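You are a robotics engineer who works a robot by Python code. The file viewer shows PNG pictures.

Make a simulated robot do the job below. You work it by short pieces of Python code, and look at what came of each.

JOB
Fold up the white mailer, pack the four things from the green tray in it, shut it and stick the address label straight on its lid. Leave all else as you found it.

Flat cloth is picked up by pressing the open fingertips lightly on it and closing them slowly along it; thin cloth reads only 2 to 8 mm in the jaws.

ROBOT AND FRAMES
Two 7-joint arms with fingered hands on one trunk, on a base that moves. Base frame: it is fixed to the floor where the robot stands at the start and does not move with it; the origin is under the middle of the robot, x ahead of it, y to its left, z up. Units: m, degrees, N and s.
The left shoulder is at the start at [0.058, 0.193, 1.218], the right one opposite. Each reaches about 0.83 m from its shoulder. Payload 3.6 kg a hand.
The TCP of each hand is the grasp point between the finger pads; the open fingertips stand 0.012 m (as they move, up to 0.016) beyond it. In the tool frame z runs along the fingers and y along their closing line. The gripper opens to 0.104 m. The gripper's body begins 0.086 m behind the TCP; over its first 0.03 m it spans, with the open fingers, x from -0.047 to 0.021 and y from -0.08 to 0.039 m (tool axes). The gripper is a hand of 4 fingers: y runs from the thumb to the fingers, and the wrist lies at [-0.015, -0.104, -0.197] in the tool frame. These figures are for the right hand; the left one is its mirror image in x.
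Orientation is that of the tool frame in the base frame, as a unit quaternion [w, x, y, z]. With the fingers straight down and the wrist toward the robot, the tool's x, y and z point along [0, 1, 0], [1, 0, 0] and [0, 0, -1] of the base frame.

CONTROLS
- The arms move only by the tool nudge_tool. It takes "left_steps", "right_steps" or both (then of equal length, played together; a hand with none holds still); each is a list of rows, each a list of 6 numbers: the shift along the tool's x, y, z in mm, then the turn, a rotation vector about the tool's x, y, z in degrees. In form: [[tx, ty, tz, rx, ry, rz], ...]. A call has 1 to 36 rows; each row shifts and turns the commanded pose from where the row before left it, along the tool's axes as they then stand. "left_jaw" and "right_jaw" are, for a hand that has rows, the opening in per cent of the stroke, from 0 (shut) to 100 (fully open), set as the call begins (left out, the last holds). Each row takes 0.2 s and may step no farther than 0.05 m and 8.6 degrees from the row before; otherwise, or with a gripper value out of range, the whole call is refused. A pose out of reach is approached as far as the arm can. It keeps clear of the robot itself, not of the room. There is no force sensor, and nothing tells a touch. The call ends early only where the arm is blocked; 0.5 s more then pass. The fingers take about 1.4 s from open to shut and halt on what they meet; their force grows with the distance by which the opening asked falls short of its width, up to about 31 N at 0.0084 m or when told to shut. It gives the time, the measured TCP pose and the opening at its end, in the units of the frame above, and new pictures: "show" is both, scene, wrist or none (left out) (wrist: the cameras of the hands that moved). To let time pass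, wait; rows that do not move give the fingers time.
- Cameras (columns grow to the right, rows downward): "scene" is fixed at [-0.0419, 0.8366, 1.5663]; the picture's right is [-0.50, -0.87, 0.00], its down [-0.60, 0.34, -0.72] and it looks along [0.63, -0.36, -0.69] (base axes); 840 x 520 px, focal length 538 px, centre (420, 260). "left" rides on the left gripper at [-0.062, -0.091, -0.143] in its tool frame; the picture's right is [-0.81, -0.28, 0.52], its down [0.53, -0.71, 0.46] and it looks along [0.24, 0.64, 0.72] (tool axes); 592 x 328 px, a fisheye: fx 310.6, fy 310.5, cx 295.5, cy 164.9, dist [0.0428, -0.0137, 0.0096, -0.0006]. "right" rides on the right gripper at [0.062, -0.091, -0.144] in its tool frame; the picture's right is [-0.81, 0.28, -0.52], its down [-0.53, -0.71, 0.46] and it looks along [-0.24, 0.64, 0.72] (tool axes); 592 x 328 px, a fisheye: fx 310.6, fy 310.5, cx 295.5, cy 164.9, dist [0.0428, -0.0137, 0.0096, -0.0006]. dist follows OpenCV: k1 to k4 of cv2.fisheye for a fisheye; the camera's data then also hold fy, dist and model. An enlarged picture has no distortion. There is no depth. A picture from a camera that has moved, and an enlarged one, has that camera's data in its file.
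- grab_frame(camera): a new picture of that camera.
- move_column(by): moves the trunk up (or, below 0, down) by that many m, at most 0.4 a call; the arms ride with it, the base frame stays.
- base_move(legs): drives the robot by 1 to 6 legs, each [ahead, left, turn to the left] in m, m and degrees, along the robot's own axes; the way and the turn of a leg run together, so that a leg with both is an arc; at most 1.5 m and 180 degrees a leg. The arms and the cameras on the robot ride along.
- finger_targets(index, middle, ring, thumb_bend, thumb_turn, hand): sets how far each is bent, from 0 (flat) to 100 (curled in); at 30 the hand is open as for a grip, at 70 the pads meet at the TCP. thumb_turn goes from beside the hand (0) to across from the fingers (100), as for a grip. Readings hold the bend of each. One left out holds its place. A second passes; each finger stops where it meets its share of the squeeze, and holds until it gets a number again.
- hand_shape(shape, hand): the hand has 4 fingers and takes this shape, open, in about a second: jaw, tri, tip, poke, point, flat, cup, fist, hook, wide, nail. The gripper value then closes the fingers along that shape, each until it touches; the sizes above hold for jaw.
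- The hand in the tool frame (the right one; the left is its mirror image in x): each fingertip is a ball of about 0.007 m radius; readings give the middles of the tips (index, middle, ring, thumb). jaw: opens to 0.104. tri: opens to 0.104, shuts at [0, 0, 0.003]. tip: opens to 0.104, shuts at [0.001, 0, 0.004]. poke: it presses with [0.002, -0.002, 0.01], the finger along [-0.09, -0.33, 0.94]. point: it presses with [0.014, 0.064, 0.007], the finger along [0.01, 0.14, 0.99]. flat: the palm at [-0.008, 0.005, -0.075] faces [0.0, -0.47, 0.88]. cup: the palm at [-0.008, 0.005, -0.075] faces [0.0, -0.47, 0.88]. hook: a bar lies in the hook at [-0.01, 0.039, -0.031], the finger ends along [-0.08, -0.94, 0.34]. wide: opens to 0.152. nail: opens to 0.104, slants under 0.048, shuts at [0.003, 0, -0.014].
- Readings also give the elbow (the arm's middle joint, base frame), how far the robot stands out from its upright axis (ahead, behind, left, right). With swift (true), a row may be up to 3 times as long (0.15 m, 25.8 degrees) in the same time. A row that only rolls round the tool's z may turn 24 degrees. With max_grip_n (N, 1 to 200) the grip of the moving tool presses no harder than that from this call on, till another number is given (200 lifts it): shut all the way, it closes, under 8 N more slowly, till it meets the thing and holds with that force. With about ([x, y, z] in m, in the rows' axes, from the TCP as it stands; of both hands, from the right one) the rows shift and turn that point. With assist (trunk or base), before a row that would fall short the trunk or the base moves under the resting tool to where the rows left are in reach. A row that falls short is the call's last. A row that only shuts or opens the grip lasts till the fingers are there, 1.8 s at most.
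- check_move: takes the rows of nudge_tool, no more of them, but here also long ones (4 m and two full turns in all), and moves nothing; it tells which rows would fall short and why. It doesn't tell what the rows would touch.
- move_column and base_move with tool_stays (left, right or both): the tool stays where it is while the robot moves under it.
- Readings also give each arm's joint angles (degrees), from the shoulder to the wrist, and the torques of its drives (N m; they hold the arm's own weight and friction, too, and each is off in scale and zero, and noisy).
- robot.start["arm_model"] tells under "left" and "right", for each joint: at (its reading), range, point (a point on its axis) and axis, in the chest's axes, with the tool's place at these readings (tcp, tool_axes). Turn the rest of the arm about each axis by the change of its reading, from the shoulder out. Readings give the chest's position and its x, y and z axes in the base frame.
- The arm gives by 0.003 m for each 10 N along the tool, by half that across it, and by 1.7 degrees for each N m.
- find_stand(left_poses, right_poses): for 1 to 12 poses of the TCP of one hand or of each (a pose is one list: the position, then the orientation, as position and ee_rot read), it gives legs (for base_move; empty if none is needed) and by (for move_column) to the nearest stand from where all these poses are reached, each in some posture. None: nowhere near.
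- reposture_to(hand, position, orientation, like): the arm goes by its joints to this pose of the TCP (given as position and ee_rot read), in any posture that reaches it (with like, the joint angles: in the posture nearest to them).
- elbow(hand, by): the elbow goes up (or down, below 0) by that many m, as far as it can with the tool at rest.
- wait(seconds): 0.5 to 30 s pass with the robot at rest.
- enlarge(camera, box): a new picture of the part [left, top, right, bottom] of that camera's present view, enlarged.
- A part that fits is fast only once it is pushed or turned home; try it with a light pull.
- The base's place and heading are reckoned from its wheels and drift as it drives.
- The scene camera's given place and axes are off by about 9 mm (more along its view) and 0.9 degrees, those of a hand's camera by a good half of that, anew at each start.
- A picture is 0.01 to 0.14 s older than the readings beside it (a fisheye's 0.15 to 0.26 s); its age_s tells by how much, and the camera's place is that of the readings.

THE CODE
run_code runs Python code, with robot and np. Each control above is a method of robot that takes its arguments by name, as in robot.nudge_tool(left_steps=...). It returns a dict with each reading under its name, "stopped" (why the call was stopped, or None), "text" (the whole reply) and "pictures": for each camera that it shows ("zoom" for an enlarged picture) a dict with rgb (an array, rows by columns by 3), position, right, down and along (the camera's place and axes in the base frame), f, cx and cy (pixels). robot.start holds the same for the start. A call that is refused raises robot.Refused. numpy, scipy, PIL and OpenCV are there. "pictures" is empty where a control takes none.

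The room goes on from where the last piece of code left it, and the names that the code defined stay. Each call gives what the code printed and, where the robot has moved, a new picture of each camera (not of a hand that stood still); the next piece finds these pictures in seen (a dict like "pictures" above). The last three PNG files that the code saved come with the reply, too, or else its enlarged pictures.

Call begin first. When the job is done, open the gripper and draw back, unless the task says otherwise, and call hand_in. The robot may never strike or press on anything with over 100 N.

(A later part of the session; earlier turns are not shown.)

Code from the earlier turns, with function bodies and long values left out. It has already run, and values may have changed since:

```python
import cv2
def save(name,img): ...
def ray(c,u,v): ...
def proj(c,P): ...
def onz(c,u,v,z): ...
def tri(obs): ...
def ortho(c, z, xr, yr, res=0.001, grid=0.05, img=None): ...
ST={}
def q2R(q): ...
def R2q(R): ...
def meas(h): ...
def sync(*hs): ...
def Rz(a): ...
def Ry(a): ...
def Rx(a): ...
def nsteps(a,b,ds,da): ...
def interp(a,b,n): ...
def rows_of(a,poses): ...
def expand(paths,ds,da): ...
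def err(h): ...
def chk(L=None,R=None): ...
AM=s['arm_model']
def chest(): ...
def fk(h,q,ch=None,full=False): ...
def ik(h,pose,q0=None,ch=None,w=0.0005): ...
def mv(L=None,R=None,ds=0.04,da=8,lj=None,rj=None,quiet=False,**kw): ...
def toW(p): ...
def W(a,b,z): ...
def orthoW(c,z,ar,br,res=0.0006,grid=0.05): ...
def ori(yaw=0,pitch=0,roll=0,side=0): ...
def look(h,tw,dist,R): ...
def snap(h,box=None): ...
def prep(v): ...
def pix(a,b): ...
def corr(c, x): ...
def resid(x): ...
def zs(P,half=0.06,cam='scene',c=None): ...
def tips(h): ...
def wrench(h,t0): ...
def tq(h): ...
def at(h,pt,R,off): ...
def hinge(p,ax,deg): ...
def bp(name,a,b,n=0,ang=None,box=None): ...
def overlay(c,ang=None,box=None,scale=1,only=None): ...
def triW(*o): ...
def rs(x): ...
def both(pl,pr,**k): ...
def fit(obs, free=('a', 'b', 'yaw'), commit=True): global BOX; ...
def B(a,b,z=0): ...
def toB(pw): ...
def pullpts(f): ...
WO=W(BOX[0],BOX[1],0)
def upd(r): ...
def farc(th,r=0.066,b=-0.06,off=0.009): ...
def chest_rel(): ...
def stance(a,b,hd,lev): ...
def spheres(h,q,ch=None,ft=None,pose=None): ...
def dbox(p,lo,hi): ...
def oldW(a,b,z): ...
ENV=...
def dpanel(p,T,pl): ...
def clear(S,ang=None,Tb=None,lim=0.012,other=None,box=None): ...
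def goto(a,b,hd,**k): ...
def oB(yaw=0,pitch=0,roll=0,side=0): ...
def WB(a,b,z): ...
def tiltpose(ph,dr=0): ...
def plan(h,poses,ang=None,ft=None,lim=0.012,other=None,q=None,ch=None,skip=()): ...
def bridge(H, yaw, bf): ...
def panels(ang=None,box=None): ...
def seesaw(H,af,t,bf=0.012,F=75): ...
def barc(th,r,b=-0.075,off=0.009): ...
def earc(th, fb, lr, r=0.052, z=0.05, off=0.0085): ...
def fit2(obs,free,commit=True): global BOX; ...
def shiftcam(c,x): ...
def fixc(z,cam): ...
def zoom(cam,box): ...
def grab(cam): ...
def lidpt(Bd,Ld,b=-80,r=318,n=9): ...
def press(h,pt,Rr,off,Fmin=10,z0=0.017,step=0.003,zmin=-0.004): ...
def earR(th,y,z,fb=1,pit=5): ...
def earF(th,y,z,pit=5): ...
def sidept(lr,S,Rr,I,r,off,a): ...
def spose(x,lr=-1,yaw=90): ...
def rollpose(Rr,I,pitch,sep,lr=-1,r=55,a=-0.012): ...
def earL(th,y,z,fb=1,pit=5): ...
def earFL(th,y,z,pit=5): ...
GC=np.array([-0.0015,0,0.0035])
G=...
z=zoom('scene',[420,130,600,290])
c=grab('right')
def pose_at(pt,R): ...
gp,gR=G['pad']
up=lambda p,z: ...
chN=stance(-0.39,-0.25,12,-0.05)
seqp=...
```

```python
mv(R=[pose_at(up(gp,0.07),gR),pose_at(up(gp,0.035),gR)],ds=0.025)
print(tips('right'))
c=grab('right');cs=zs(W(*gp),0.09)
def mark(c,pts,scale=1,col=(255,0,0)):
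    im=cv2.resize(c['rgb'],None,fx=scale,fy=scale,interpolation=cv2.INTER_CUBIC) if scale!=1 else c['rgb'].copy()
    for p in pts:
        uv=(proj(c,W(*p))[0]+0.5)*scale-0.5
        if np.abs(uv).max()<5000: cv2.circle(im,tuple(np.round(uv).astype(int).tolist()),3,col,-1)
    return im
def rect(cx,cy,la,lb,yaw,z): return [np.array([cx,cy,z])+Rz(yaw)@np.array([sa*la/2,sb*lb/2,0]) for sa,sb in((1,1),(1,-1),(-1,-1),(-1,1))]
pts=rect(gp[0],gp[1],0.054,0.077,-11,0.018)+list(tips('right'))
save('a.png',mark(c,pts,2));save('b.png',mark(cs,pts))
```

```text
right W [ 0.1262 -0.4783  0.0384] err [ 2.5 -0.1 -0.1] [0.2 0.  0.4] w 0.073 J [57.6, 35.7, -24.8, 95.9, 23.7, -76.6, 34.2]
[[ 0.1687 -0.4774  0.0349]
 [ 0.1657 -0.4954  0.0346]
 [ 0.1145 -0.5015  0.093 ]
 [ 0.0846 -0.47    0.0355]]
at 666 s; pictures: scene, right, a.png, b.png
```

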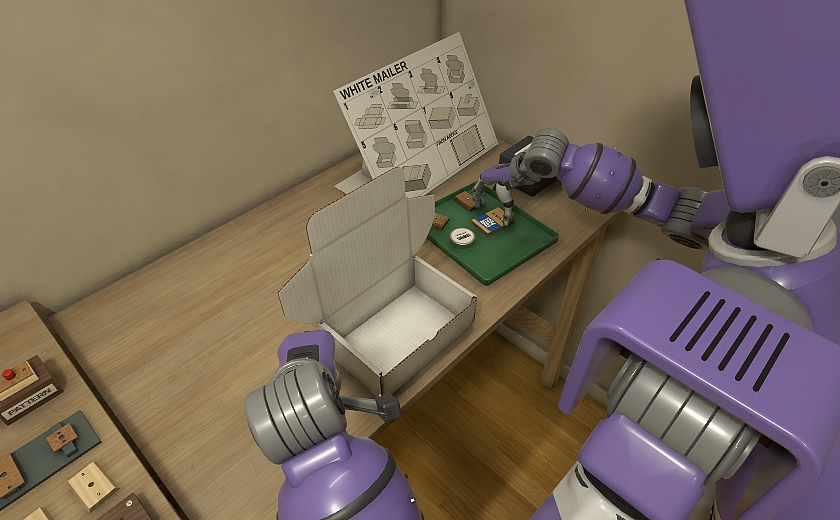

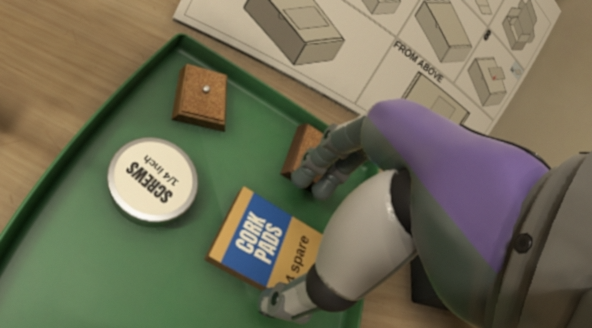

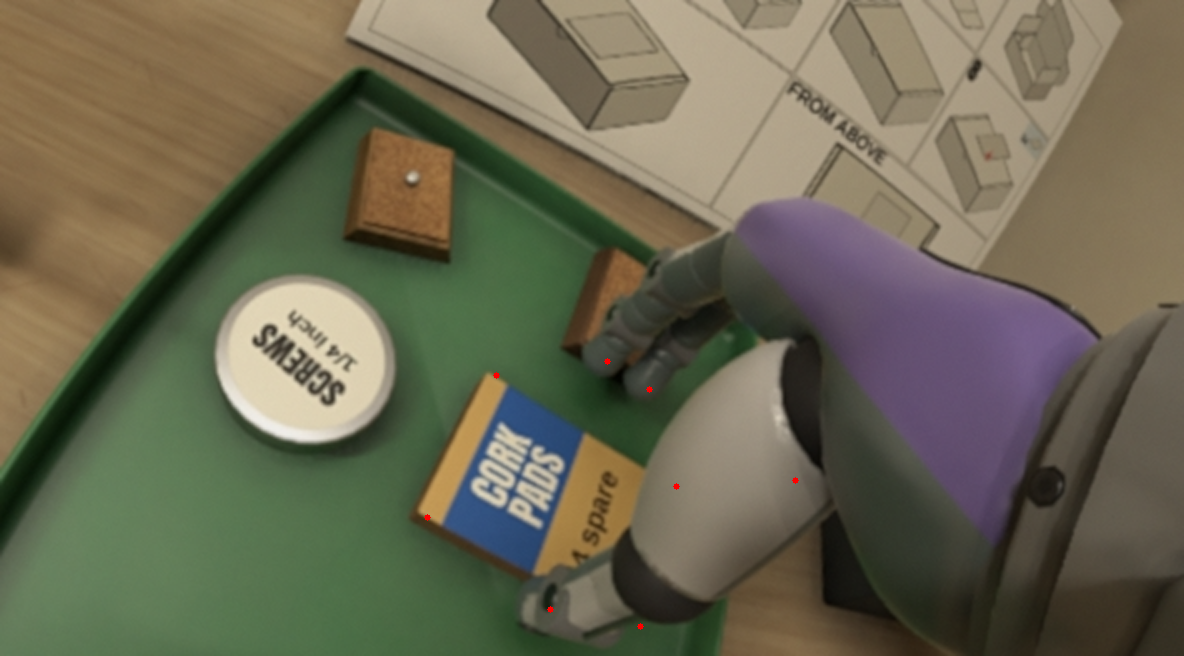

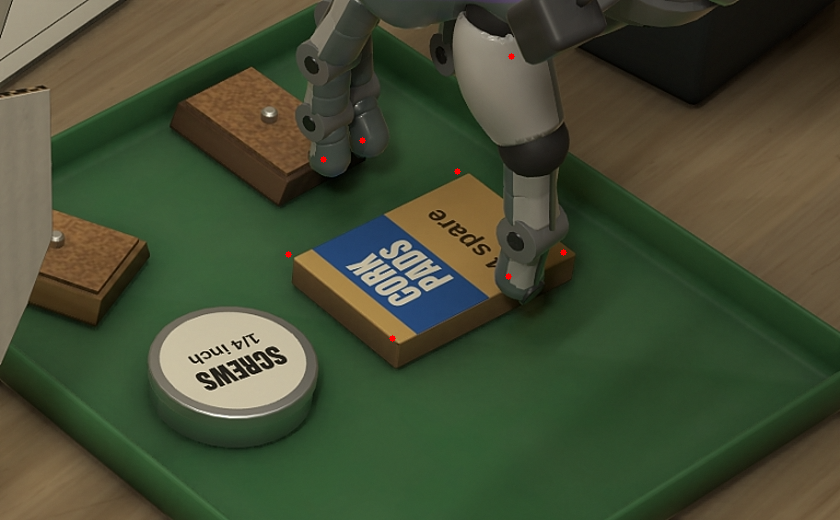

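```python
t0=tq('right')
g=(gp[0]-0.001,gp[1],0.0135)
mv(R=[pose_at(g,gR)],ds=0.008);print(wrench('right',t0),tips('right'))
def jaw(h,j,F=None,n=1):
    k={h+'_steps':[[0]*6]*n,h+'_jaw':j}
    if F: k['max_grip_n']=F
    r=upd(robot.nudge_tool(**k));print('jaw',h,ST[h+'_width'],r['stopped']);return r
r=jaw('right',0,10);print(r['text']);print(tips('right'))
mv(R=[pose_at(up(g,0.035),gR)],ds=0.008)
cs=zs(W(*gp),0.09);save('b.png',cs['rgb'])
```

```text
right W [ 0.1221 -0.4758  0.0166] err [-1.1  1.4 -0.4] [ 0.  0. -0.] w 0.073 J [55.3, 35.1, -25.1, 94.8, 21.9, -73.9, 35.0]
[-0.0438  0.1387 -0.1386] [[ 0.1647 -0.4753  0.0131]
 [ 0.1615 -0.4932  0.0128]
 [ 0.1103 -0.4987  0.0713]
 [ 0.0806 -0.4671  0.0137]]
jaw right 0.0512 None
time: 668.6
left_position: [0.3599, 0.746, 0.9681]
left_ee_rot: [0.068, 0.803, 0.59, 0.053]
left_width: 0.0405
left_shape: jaw
left_bend: [53.0, 53.0, 53.0, 54.0, 100.0]
left_fingertips: [[-0.0059, 0.029, 0.0042], [0.0111, 0.0296, 0.0035], [0.0276, 0.0289, 0.0006], [0.0004, -0.0294, 0.0033]]
left_joint angles: [29.4, 43.5, 30.7, 125.8, 75.9, -92.2, -18.0]
left_joint torques: [6.2, 9.29, 4.12, 3.17, 0.3, 0.7, 0.05]
left_elbow: [0.0284, 0.7457, 0.9501]
right_position: [0.6991, 0.2344, 0.797]
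right_ee_rot: [-0.001, 0.665, 0.747, 0.001]
right_width: 0.0512
right_shape: tri
right_bend: [53.0, 53.0, 95.0, 47.0, 99.0]
right_fingertips: [[0.0087, 0.0289, 0.0042], [-0.0091, 0.0283, 0.0041], [-0.0247, -0.0068, -0.0559], [0.0, -0.0381, 0.0029]]
right_joint angles: [55.4, 35.2, -25.1, 94.9, 21.9, -73.9, 35.1]
right_joint torques: [12.49, 4.32, 4.4, 4.58, -0.4, 0.47, 0.0]
right_elbow: [0.372, 0.0324, 0.9403]
right joints allow a turn about the tool's z of: [120.0, -110.0]
trunk travel left (down, up): [-0.398, 0.138]
robot x, y, heading: [0.0588, 0.3145, 17.1]
stands out: [0.649, 0.26, 0.507, 0.438]
chest position: [0.1097, 0.332, 1.1746]
chest axes: [[0.8395, 0.2617, -0.4761], [-0.2976, 0.9547, 0.0], [0.4546, 0.1417, 0.8794]]
[[ 0.1526 -0.4729  0.0124]
 [ 0.1486 -0.4903  0.0125]
 [ 0.1111 -0.499   0.0724]
 [ 0.0851 -0.4686  0.0137]]
right W [ 0.1244 -0.4763  0.04  ] err [1.2 1.6 1.5] [ 0.2  0.  -0. ] w 0.0474 J [57.0, 35.7, -24.5, 96.8, 23.1, -77.2, 34.8]
at 670 s; pictures: scene, right, b.png
```

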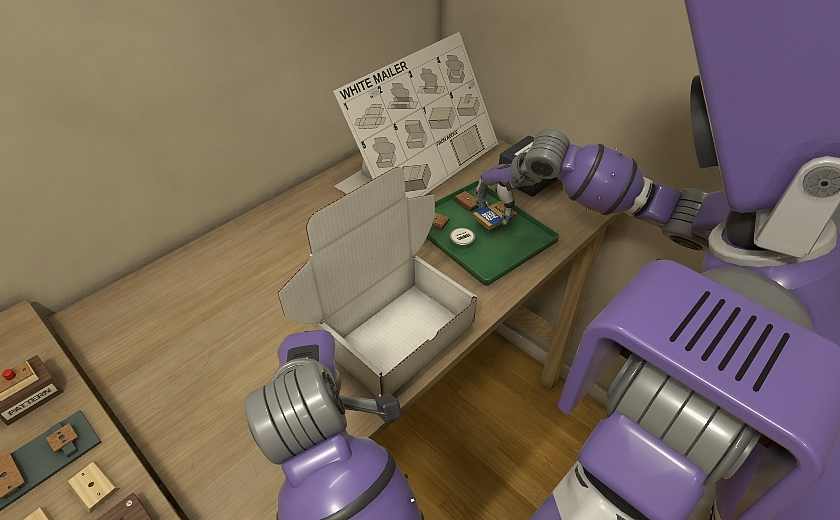

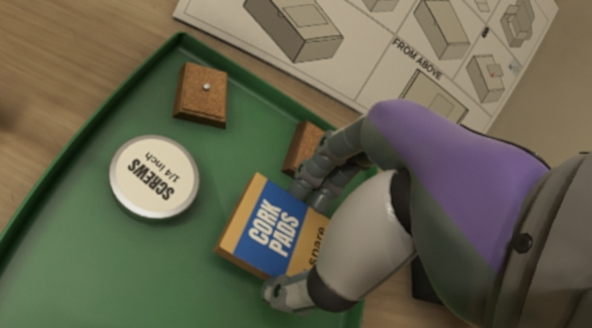

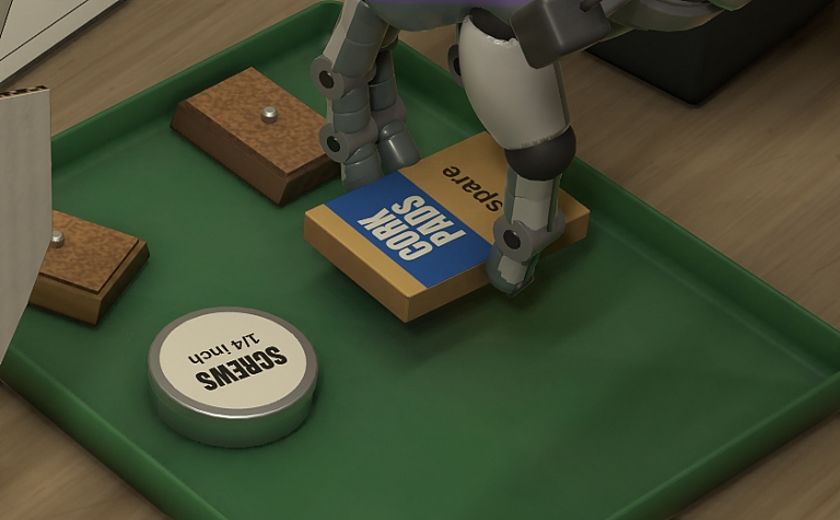

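```python
path=[pose_at((0.115,-0.478,0.085),gR),pose_at((0.07,-0.42,0.112),ori(-5,0)),pose_at((0.035,-0.33,0.115),ori(0,0)),pose_at((0.035,-0.2,0.115),ori(0,0)),pose_at(B(-0.005,0.0,0.112),oB(0,0)),pose_at(B(-0.003,0.04,0.1),oB(0,0)),pose_at(B(0.003,0.04,0.04),oB(0,0))]
q=plan('right',path,other=spheres('left',ST['left_joint angles']),lim=0.02)
mv(R=path[:6],ds=0.03,da=6)
cs=zs(WB(0,0,0.06),0.17);save('b.png',overlay(cs))
c=grab('right');save('a.png',overlay(c,scale=2))
```

```text
r 0 [60, 38, -23, 102, 26, -85, 35]  {}
  r 1 [59, 37, -25, 117, 27, -94, 38]  {}
  r 2 [61, 29, -34, 124, 21, -102, 43]  {}
  r 3 [68, 10, -48, 114, 9, -108, 51]  {}
  r 4 [73, -3, -54, 98, 4, -105, 55]  {}
  r 5 [74, -9, -57, 90, 2, -102, 57]  {}
  r 6 [70, -8, -59, 84, 0, -93, 59]  {'thumb-F': 20}
right W [ 0.0477 -0.0686  0.102 ] err [ 0.7  0.1 -1.5] [ 0.1 -0.1  0.1] w 0.0474 J [84.5, -3.5, -68.5, 90.2, 16.7, -99.7, 70.3]
at 674 s; pictures: scene, right, b.png, a.png
```

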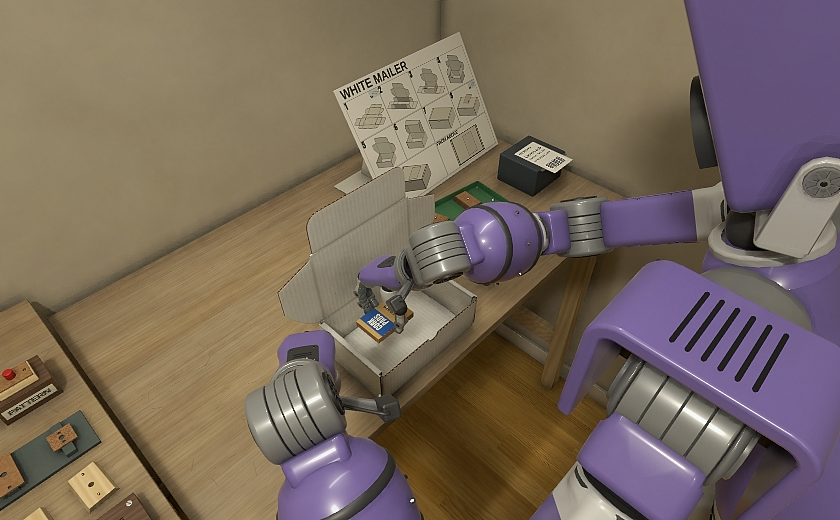

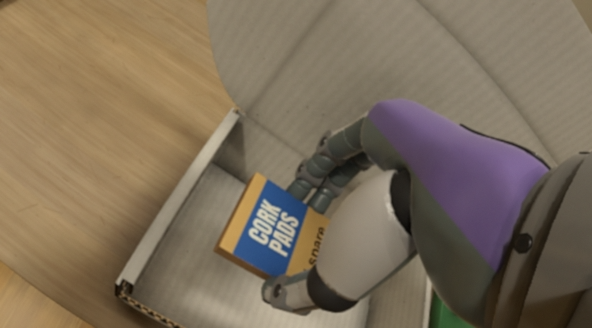

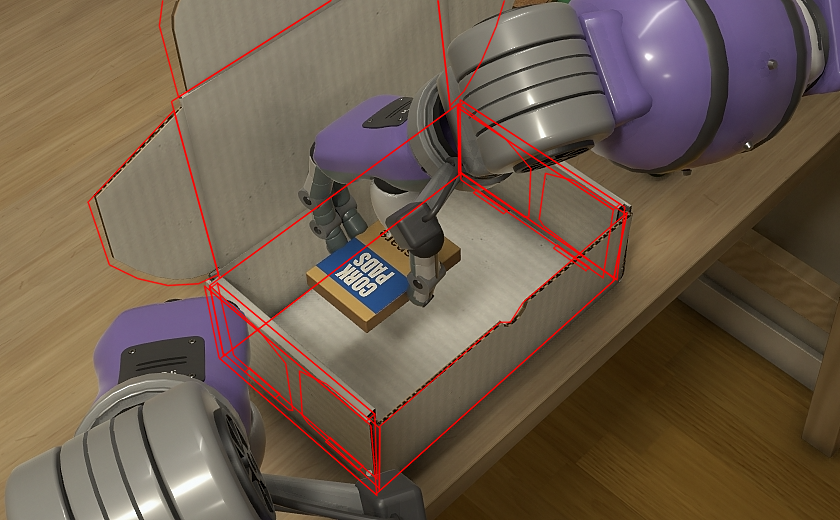

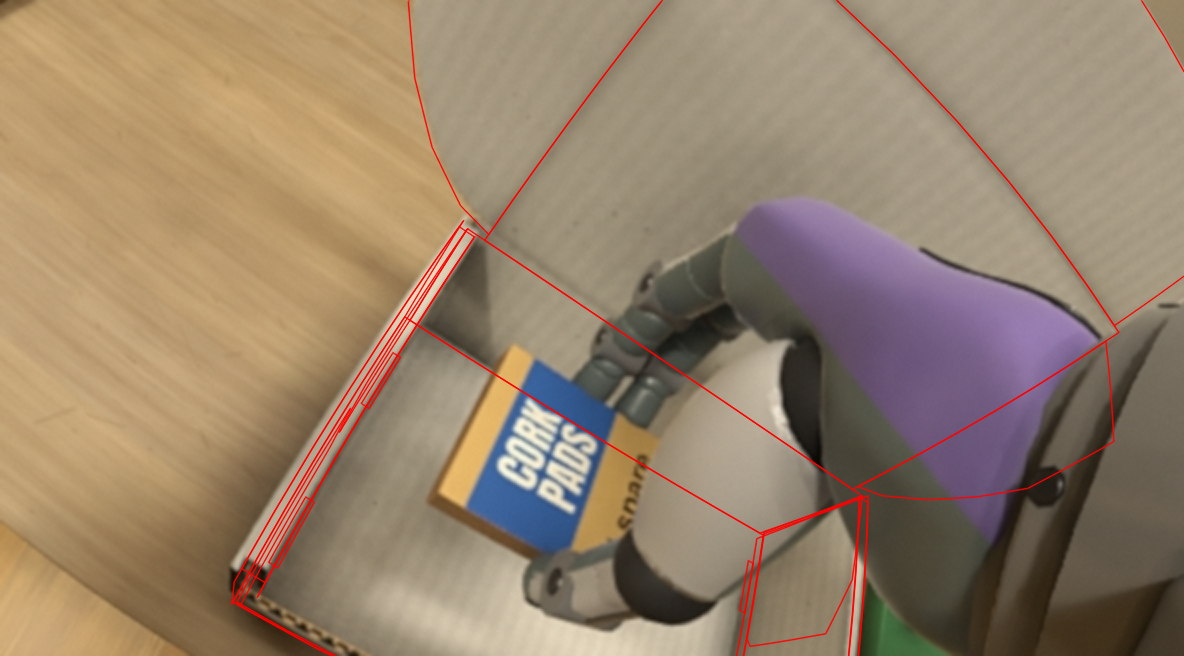

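```python
mv(R=[pose_at(B(0.006,0.04,0.05),oB(0,0)),pose_at(B(0.008,0.04,0.022),oB(0,0))],ds=0.015)
t0=tq('right')
mv(R=[pose_at(B(0.008,0.04,0.0125),oB(0,0))],ds=0.005);print(wrench('right',t0),tips('right'))
jaw('right',66)
print(tips('right'))
mv(R=[pose_at(B(0.004,0.04,0.05),oB(0,0)),pose_at(B(-0.005,0.03,0.1),oB(0,0))],ds=0.02)
cs=zs(WB(0,0,0.06),0.17);save('b.png',cs['rgb'])
```

```text
right W [ 0.0586 -0.0683  0.0258] err [0.5 0.3 0.3] [ 0.3 -0.2  0.1] w 0.0474 J [84.5, -1.6, -79.2, 81.6, 18.3, -86.5, 77.3]
right W [ 0.0587 -0.067   0.0161] err [0.2 1.6 0.1] [ 0.3 -0.   0.3] w 0.0474 J [86.2, -1.4, -82.9, 80.4, 20.4, -84.2, 80.1]
[-0.222   0.5208 -0.3835] [[ 0.0874 -0.0588  0.0115]
 [ 0.0855 -0.0753  0.0119]
 [ 0.0533 -0.092   0.0807]
 [ 0.0226 -0.0662  0.013 ]]
jaw right 0.0692 None
[[ 0.0997 -0.0575  0.0124]
 [ 0.0994 -0.0755  0.013 ]
 [ 0.0516 -0.0915  0.072 ]
 [ 0.0164 -0.0675  0.0129]]
right W [ 0.0436 -0.0773  0.1042] err [-1.7  0.7  0.7] [ 0.3 -0.   0.3] w 0.0692 J [92.0, 0.9, -76.9, 92.8, 26.2, -97.0, 78.8]
at 680 s; pictures: scene, right, b.png
```

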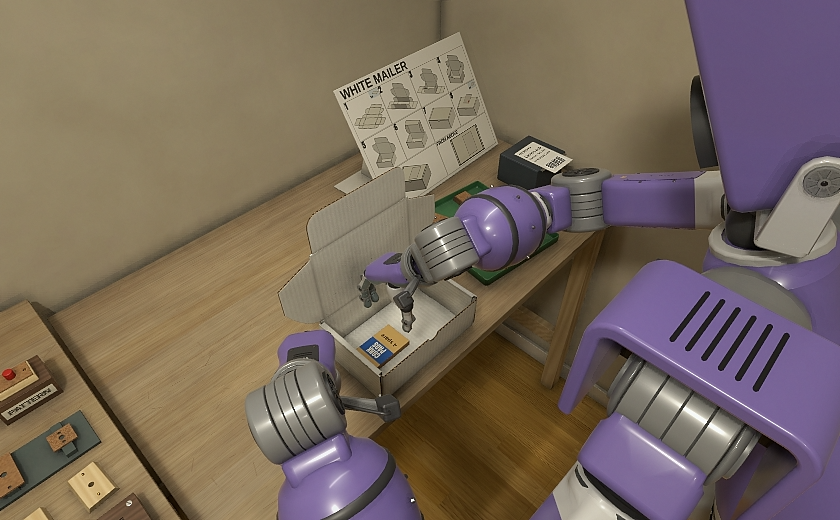

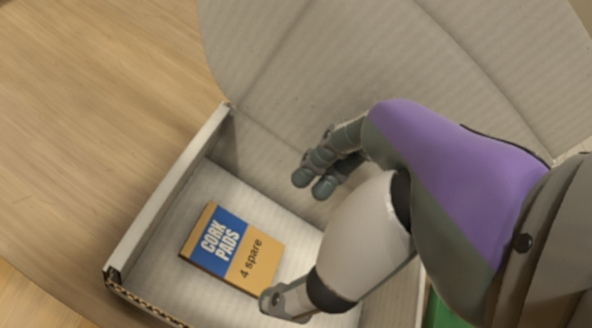

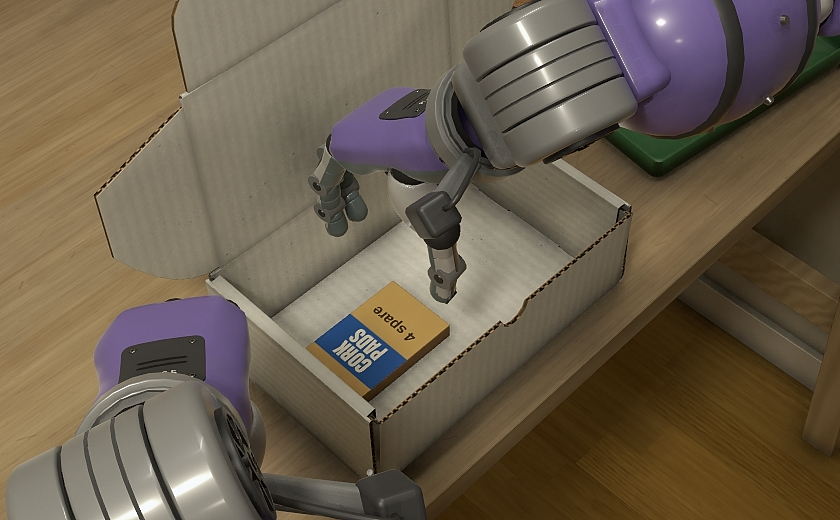

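```python
c=grab('right');save('c.png',orthoW(c,0.0165,(-0.05,0.15),(-0.25,0.03),res=0.0004,grid=0.025))
gp,gR=G['tin']
path=[pose_at(B(-0.012,-0.03,0.108),oB(0,0)),pose_at((0.035,-0.22,0.11),ori(0,0)),pose_at((0.04,-0.33,0.11),ori(-5,0)),pose_at((0.11,-0.39,0.09),ori(-15,0)),pose_at(up(gp,0.07),gR),pose_at(up(gp,0.035),gR)]
q=plan('right',path,other=spheres('left',ST['left_joint angles']),lim=0.02,skip=('tray',))
mv(R=path[:3],ds=0.03,da=6,rj=70)
print(toW(ST['right_elbow']))
q=plan('right',path[3:],other=spheres('left',ST['left_joint angles']),lim=0.02,skip=('tray',))
mv(R=path[3:],ds=0.025,da=6)
print(tips('right'))
c=grab('right');cs=zs(W(*gp),0.09)
circ=lambda cx,cy,r,z:[np.array([cx+r*np.cos(t),cy+r*np.sin(t),z]) for t in np.linspace(0,2*np.pi,13)]
pts=circ(gp[0],gp[1],0.0275,0.018)+list(tips('right'))
save('a.png',mark(c,pts,2));save('b.png',mark(cs,pts))
```

```text
r 0 [91, 11, -75, 105, 28, -99, 78]  {}
  r 1 [89, 26, -72, 116, 31, -97, 75]  {}
  r 2 [87, 44, -67, 122, 35, -91, 73]  {}
  r 3 [87, 44, -66, 106, 34, -84, 70]  {}
  r 4 [87, 39, -67, 97, 31, -83, 72]  {}
  r 5 [84, 38, -68, 94, 28, -79, 73]  {}
right W [ 0.04   -0.326   0.1147] err [-0.9  2.4  1.2] [0.2 0.  0.1] w 0.0727 J [86.0, 43.6, -66.9, 122.3, 34.4, -91.1, 72.5]
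[-0.181  -0.5961  0.2644]
  r 0 [86, 44, -65, 106, 34, -84, 70]  {}
  r 1 [86, 39, -66, 97, 31, -83, 72]  {}
  r 2 [84, 38, -68, 94, 28, -79, 73]  {}
right W [ 0.138  -0.3872  0.0354] err [ 0.7 -0.5 -3.1] [-0.1  0.1  0.2] w 0.0727 J [84.4, 38.0, -68.8, 93.5, 28.4, -78.4, 73.6]
[[ 0.1819 -0.3936  0.0316]
 [ 0.1754 -0.4101  0.0315]
 [ 0.1232 -0.4077  0.0915]
 [ 0.0971 -0.3721  0.0318]]
at 684 s; pictures: scene, right, c.png, a.png, b.png
```

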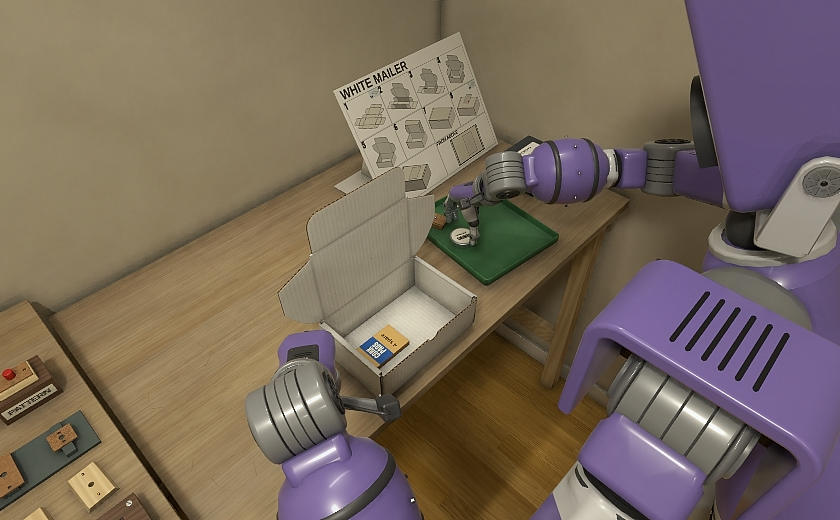

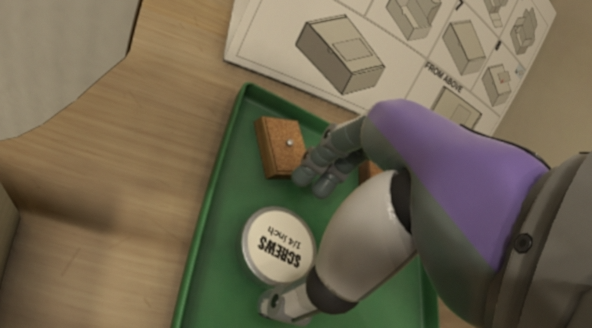

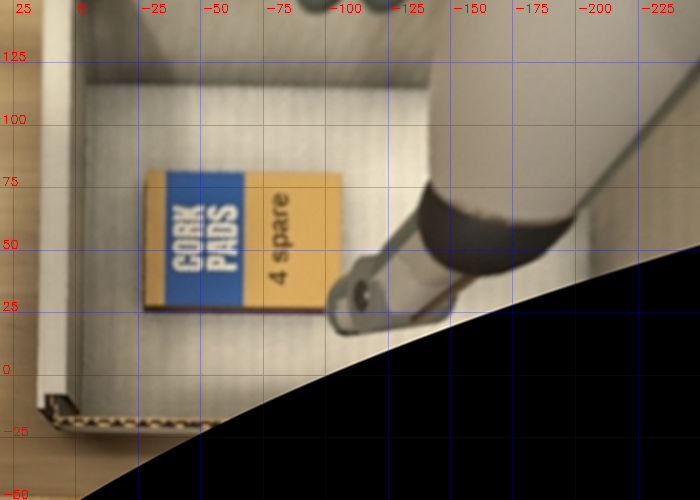

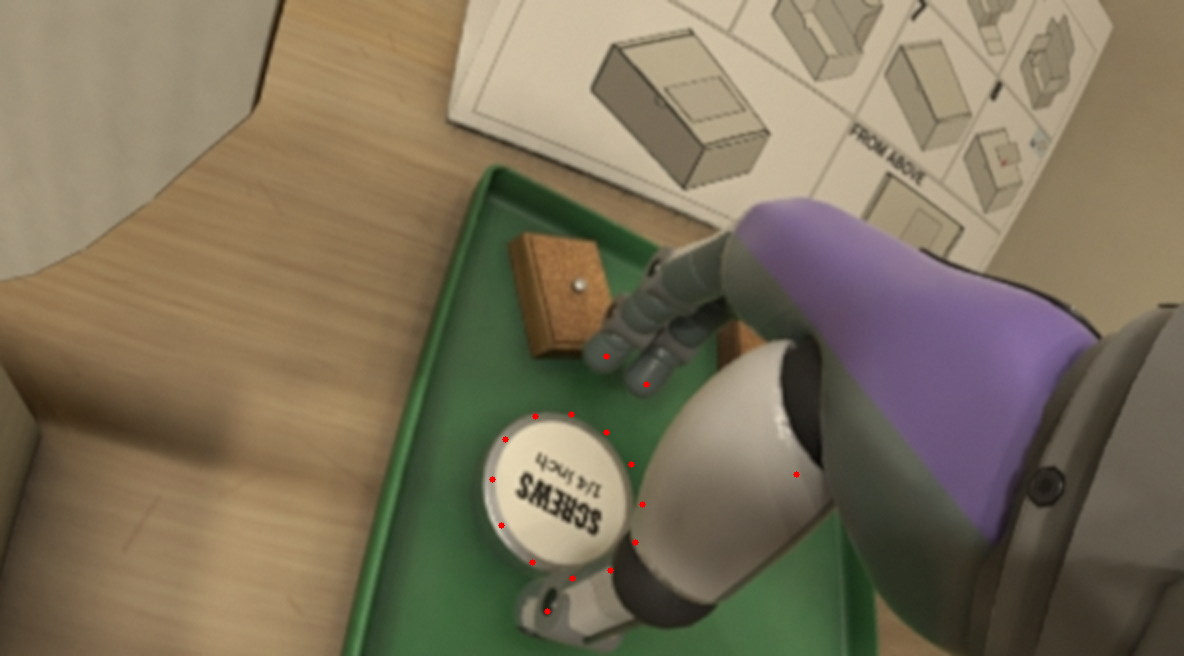

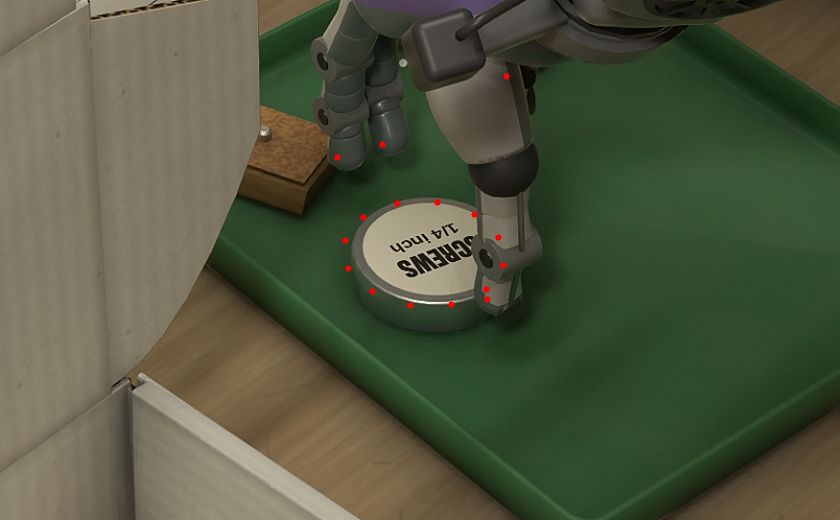

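```python
g=(0.136,-0.3868,0.0135)
t0=tq('right')
mv(R=[pose_at(g,gR)],ds=0.007,rj=66);print(wrench('right',t0),tips('right'))
r=jaw('right',0,10);print(tips('right'))
mv(R=[pose_at(up(g,0.035),gR)],ds=0.008)
cs=zs(W(*gp),0.09);save('b.png',cs['rgb'])
```

```text
right W [ 0.1375 -0.3837  0.0179] err [0.4 1.9 0.9] [-0.1  0.1  0.2] w 0.068 J [82.6, 37.0, -69.3, 91.7, 26.5, -76.4, 74.3]
[-0.0861  0.0485  0.3804] [[ 0.1784 -0.3894  0.0136]
 [ 0.1731 -0.4065  0.0139]
 [ 0.1222 -0.4051  0.0741]
 [ 0.0978 -0.3692  0.0146]]
jaw right 0.0486 None
[[ 0.1686 -0.386   0.014 ]
 [ 0.1635 -0.4027  0.0151]
 [ 0.1229 -0.4054  0.0754]
 [ 0.1053 -0.372   0.0154]]
right W [ 0.1365 -0.384   0.0388] err [-0.4  1.3  0.3] [-0.1 -0.1  0.2] w 0.0472 J [83.9, 37.9, -68.0, 94.2, 28.1, -79.2, 73.4]
at 688 s; pictures: scene, right, b.png
```

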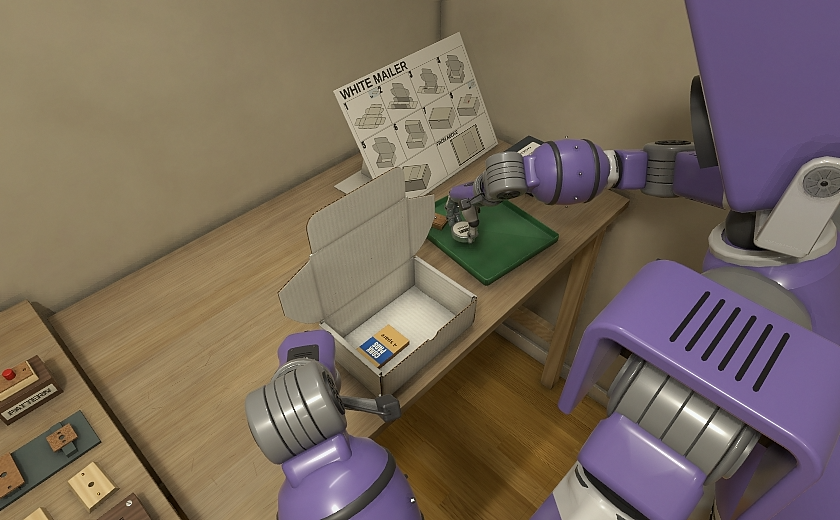

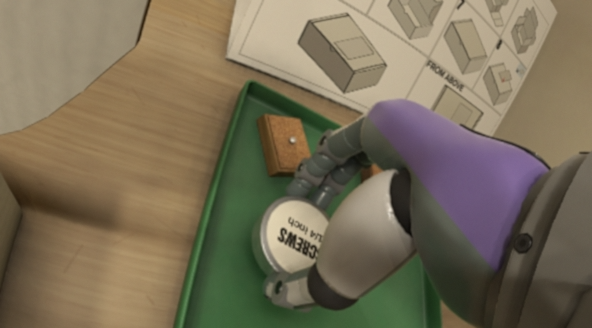

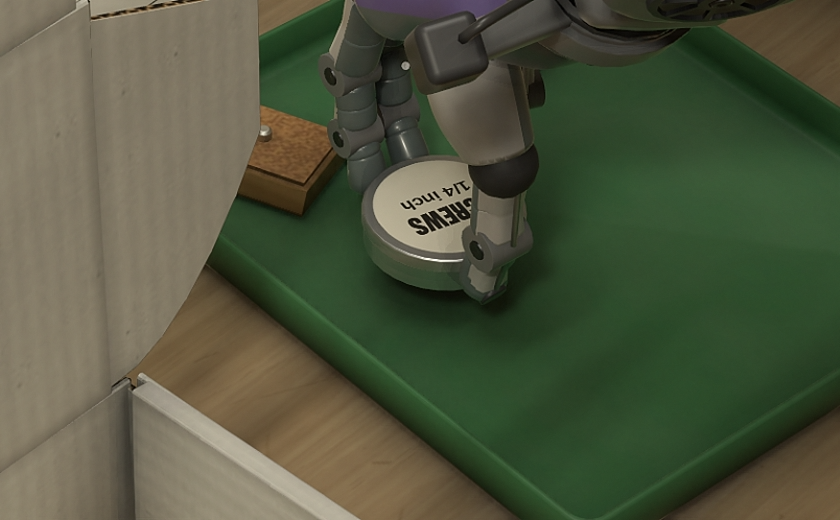

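```python
path=[pose_at((0.125,-0.388,0.075),gR),pose_at((0.07,-0.37,0.108),ori(-10,0)),pose_at((0.035,-0.31,0.112),ori(0,0)),pose_at((0.035,-0.2,0.112),ori(0,0)),pose_at(B(-0.005,-0.04,0.1),oB(0,0)),pose_at(B(0.005,-0.04,0.05),oB(0,0)),pose_at(B(0.008,-0.04,0.028),oB(0,0))]
q=plan('right',path,other=spheres('left',ST['left_joint angles']),lim=0.02)
mv(R=path[:5],ds=0.025,da=6);mv(R=path[5:],ds=0.015)
cs=zs(WB(0,-0.03,0.03),0.1);save('b.png',cs['rgb'])
print(tips('right'))
```

```text
r 0 [86, 40, -66, 101, 31, -85, 73]  {}
  r 1 [86, 47, -65, 117, 36, -88, 71]  {}
  r 2 [87, 42, -68, 123, 35, -90, 70]  {}
  r 3 [90, 22, -72, 114, 30, -99, 76]  {}
  r 4 [90, 13, -74, 104, 28, -98, 77]  {}
  r 5 [87, 13, -78, 99, 24, -91, 77]  {'idx-L': 19, 'idx-B': 19}
  r 6 [85, 13, -79, 96, 22, -87, 77]  {'idx-L': 14, 'idx-B': 14, 'idxtip-base': 17, 'midtip-base': 18, 'thumbtip-base': 18, 'mid-L': 18, 'mid-B': 19}
right W [ 0.0435 -0.1483  0.1043] err [-1.4 -0.3  0.8] [-0.3 -0.  -0.1] w 0.0472 J [90.4, 12.8, -74.8, 104.1, 27.7, -97.8, 76.9]
right W [ 0.0588 -0.1479  0.0315] err [0.6 0.8 0. ] [-0.2 -0.  -0.1] w 0.0472 J [85.0, 12.7, -79.2, 95.9, 21.6, -87.4, 77.3]
[[ 0.0882 -0.1393  0.0272]
 [ 0.0897 -0.1569  0.0282]
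 [ 0.0554 -0.1729  0.0976]
 [ 0.0246 -0.1476  0.0286]]
at 693 s; pictures: scene, right, b.png
```

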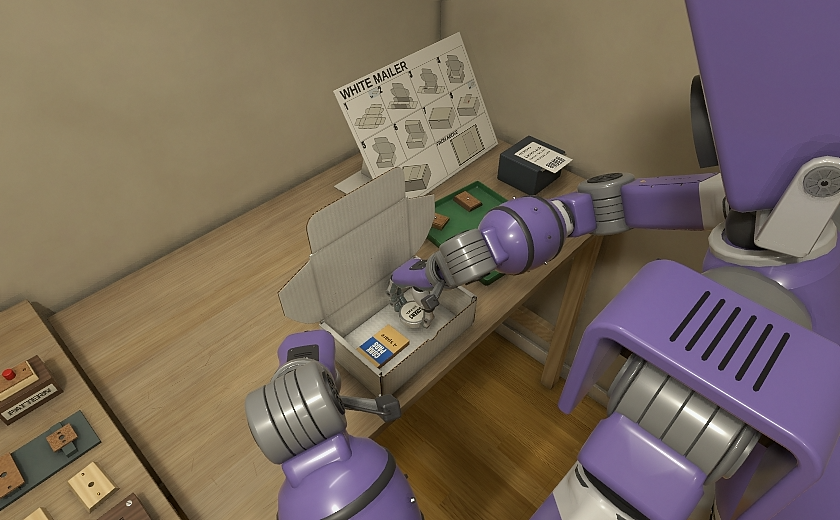

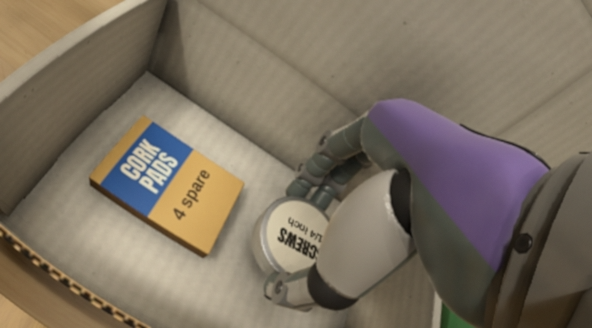

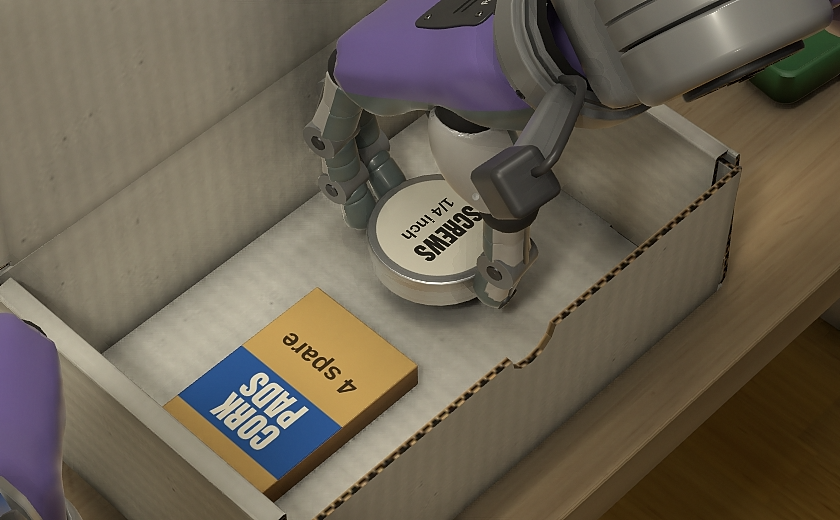

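```python
t0=tq('right')
mv(R=[pose_at(B(0.009,-0.04,0.0125),oB(0,0))],ds=0.005);print(wrench('right',t0),tips('right'))
jaw('right',64)
mv(R=[pose_at(B(0.004,-0.04,0.05),oB(0,0)),pose_at(B(-0.008,-0.06,0.105),oB(0,0)),pose_at((0.035,-0.22,0.11),ori(0,0))],ds=0.02)
c=grab('right');save('c.png',orthoW(c,0.017,(-0.05,0.15),(-0.25,0.03),res=0.0004,grid=0.025))
cs=zs(WB(0,0,0.06),0.17);save('b.png',cs['rgb'])
```

```text
right W [ 0.0585 -0.1486  0.0169] err [-0.5 -0.2  0.9] [-0.2 -0.  -0.1] w 0.0472 J [84.5, 12.6, -80.9, 94.1, 21.0, -85.1, 78.2]
[ 0.0851  0.2664 -0.4339] [[ 0.0879 -0.14    0.0126]
 [ 0.0893 -0.1576  0.0136]
 [ 0.0551 -0.1735  0.083 ]
 [ 0.0243 -0.1482  0.014 ]]
jaw right 0.067 None
right W [ 0.0334 -0.2185  0.1146] err [-1.5 -0.5  1.1] [-0.2 -0.  -0. ] w 0.0671 J [89.7, 25.8, -72.5, 116.1, 31.0, -97.4, 75.9]
at 698 s; pictures: scene, right, c.png, b.png
```

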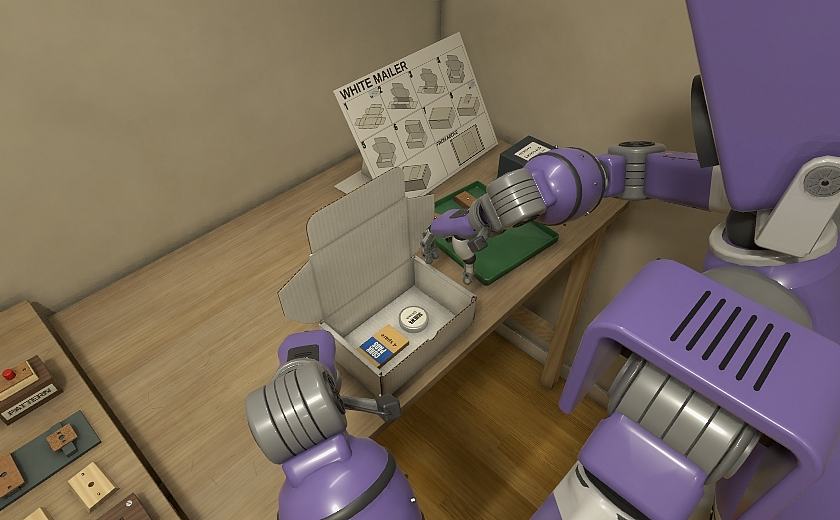

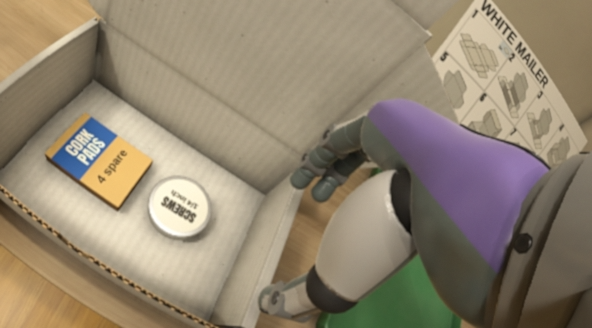

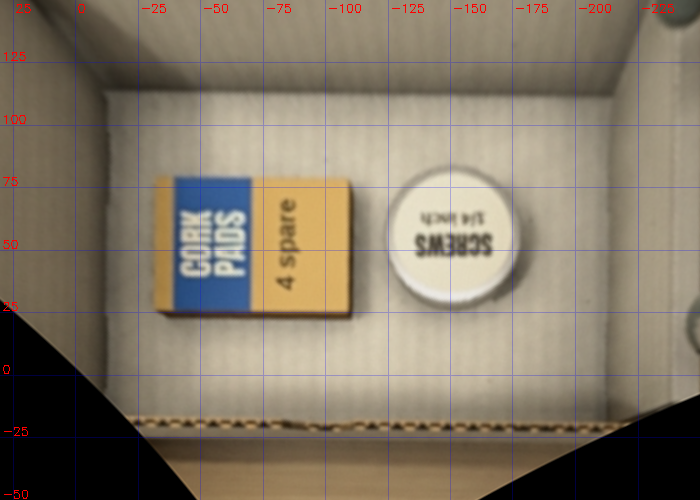

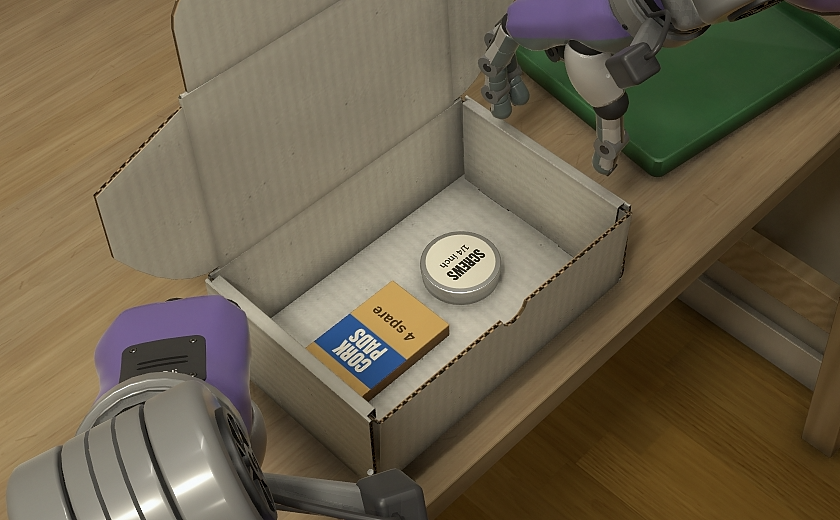

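```python
path=[pose_at((0.04,-0.33,0.11),ori(-5,0)),pose_at((0.1,-0.45,0.09),ori(-10,0)),pose_at((0.15,-0.52,0.05),ori(-20,0))]
q=plan('right',path,lim=0.02,skip=('tray',))
mv(R=path,ds=0.03,da=6)
c=grab('right')
z1=zs(W(0.2205,-0.3955,0.012),0.045,'right',c);z2=zs(W(0.2115,-0.498,0.012),0.045,'right',c)
save('a.png',np.hstack([cv2.resize(z1['rgb'],(600,600)),cv2.resize(z2['rgb'],(600,600))]))
print(z1['rgb'].shape)
s1=zs(W(0.215,-0.445,0.012),0.06);save('b.png',s1['rgb'])
```

```text
r 0 [87, 44, -68, 122, 35, -91, 73]  {}
  r 1 [85, 55, -64, 108, 40, -74, 61]  {}
  r 2 [84, 52, -64, 89, 38, -66, 60]  {}
right W [ 0.1497 -0.518   0.0548] err [-0.9  0.3  1.3] [0.2 0.2 0.2] w 0.0674 J [84.3, 51.8, -64.2, 88.6, 38.8, -66.0, 59.3]
(592, 592, 3)
at 701 s; pictures: scene, right, a.png, b.png
```

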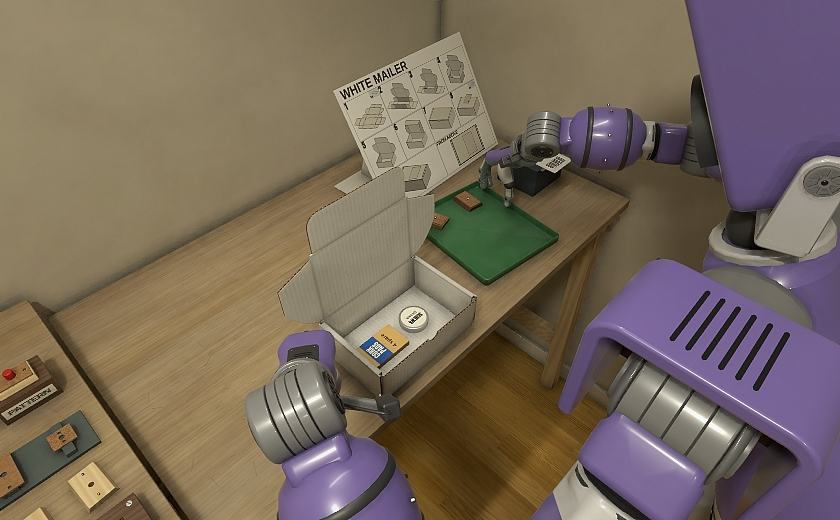

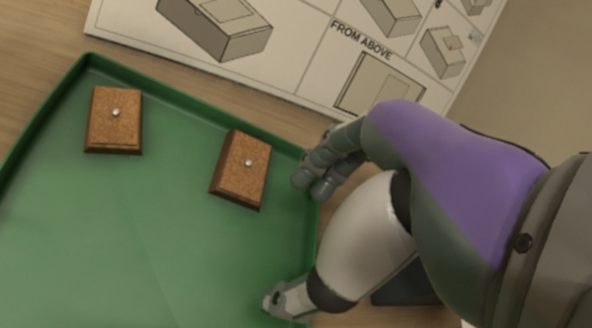

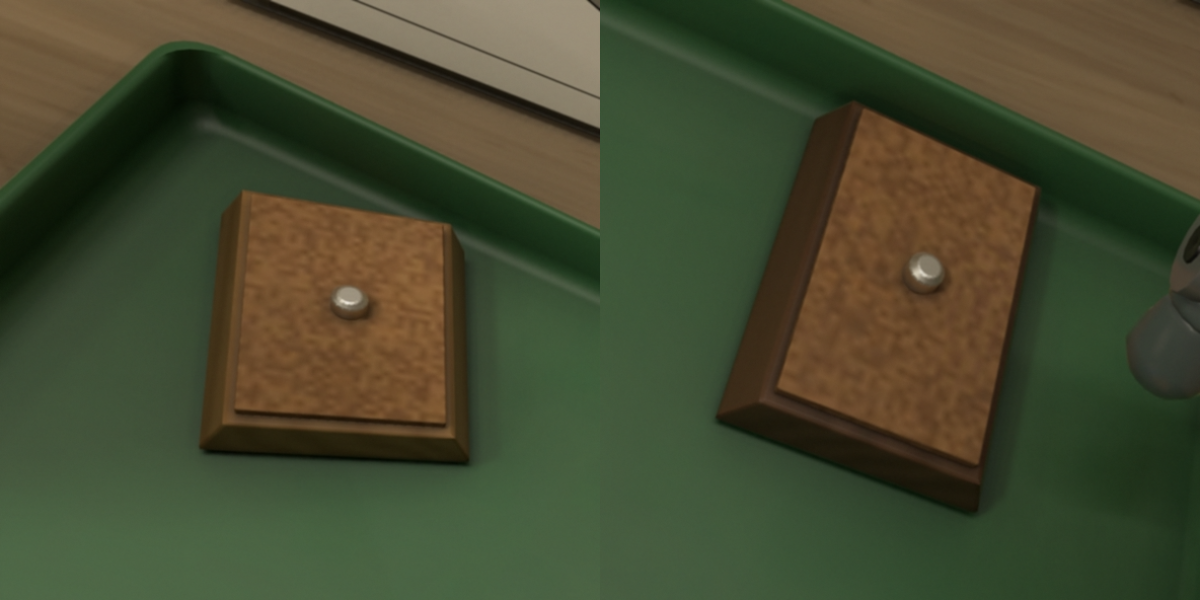

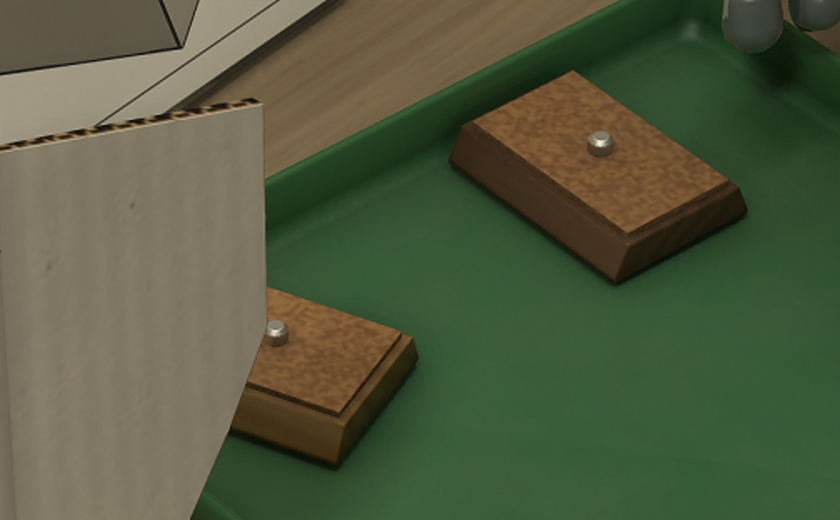

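```python
save('c.png',orthoW(c,0.017,(0.12,0.3),(-0.6,-0.31),res=0.0003,grid=0.025))
for nm,zc,uvs in(('p1',z1,[(248,197),(443,226),(445,421),(236,408)]),('p2',z2,[(263,108),(436,188),(378,463),(178,388)])):
    for zz in (0.0165,0.018):
        P=np.array([toW(onz(zc,u*592/600,v*592/600,WO[2]+zz)) for u,v in uvs]);d=(P[0]+P[1]-P[2]-P[3])/2
        print(nm,zz,np.round(P.mean(0)*1000,1),'yaw',np.degrees(np.arctan2(d[1],d[0])),np.linalg.norm(d),np.linalg.norm(P[0]-P[1]))
print(triW((z2,326*592/600,268*592/600),(s1,600,139)),triW((z1,350*592/600,296*592/600),(s1,275,326)))
for cen,yw in(((0.2115,-0.498),-7),((0.2205,-0.3955),16.5)):
    R_=ori(yw,0);u=Rz(yw)@[1,0,0]
    p=np.array([*cen,0.025])+u*(0.015-0.04)
    plan('right',[pose_at(up(p,0.05),R_),pose_at(p,R_),pose_at(p-u*0.04,R_),pose_at(up(np.array([*cen,0])-u*0.04,0.013),R_)],skip=('tray',),lim=0.03)
```

```text
p1 0.0165 [ 221.3 -394.6   16.5] yaw 15.3986783016207 0.046010311851273245 0.03181866691264254
p1 0.018 [ 220.2 -394.8   18. ] yaw 15.398678301620693 0.045636682495970846 0.03156028161754648
p2 0.0165 [ 212.7 -496.5   16.5] yaw -8.317662429957437 0.05283567329070807 0.03147025030917238
p2 0.018 [ 211.7 -495.9   18. ] yaw -8.317662429957464 0.05240661819948438 0.03121469435092914
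(array([ 205.6, -492.9,   28.2]), [0.0011, 0.0011]) (array([ 218.4, -395.3,   23.3]), [0.0007, 0.0007])
  r 0 [88, 46, -65, 79, 46, -58, 42]  {}
  r 1 [86, 45, -66, 76, 44, -55, 43]  {'midtip-table': 18, 'idxtip-table': 18, 'thumbtip-table': 19}
  r 2 [82, 51, -66, 88, 41, -57, 50]  {'midtip-table': 18, 'idxtip-table': 18, 'thumbtip-table': 19}
  r 3 [84, 47, -67, 80, 42, -54, 46]  {'midtip-table': 6, 'idxtip-table': 6, 'thumbtip-table': 7, 'mid-table': 22, 'idx-table': 22, 'thumb-table': 24}
  r 0 [91, 39, -69, 75, 57, -52, 20]  {}
  r 1 [89, 38, -69, 72, 56, -49, 19]  {'midtip-table': 18, 'idxtip-table': 18, 'thumbtip-table': 19}
  r 2 [86, 45, -69, 84, 53, -50, 25]  {'midtip-table': 18, 'idxtip-table': 18, 'thumbtip-table': 19}
  r 3 [87, 40, -70, 76, 55, -48, 21]  {'midtip-table': 6, 'idxtip-table': 6, 'thumbtip-table': 7, 'mid-table': 22, 'idx-table': 22, 'thumb-table': 24}
at 701 s; pictures: c.png
```

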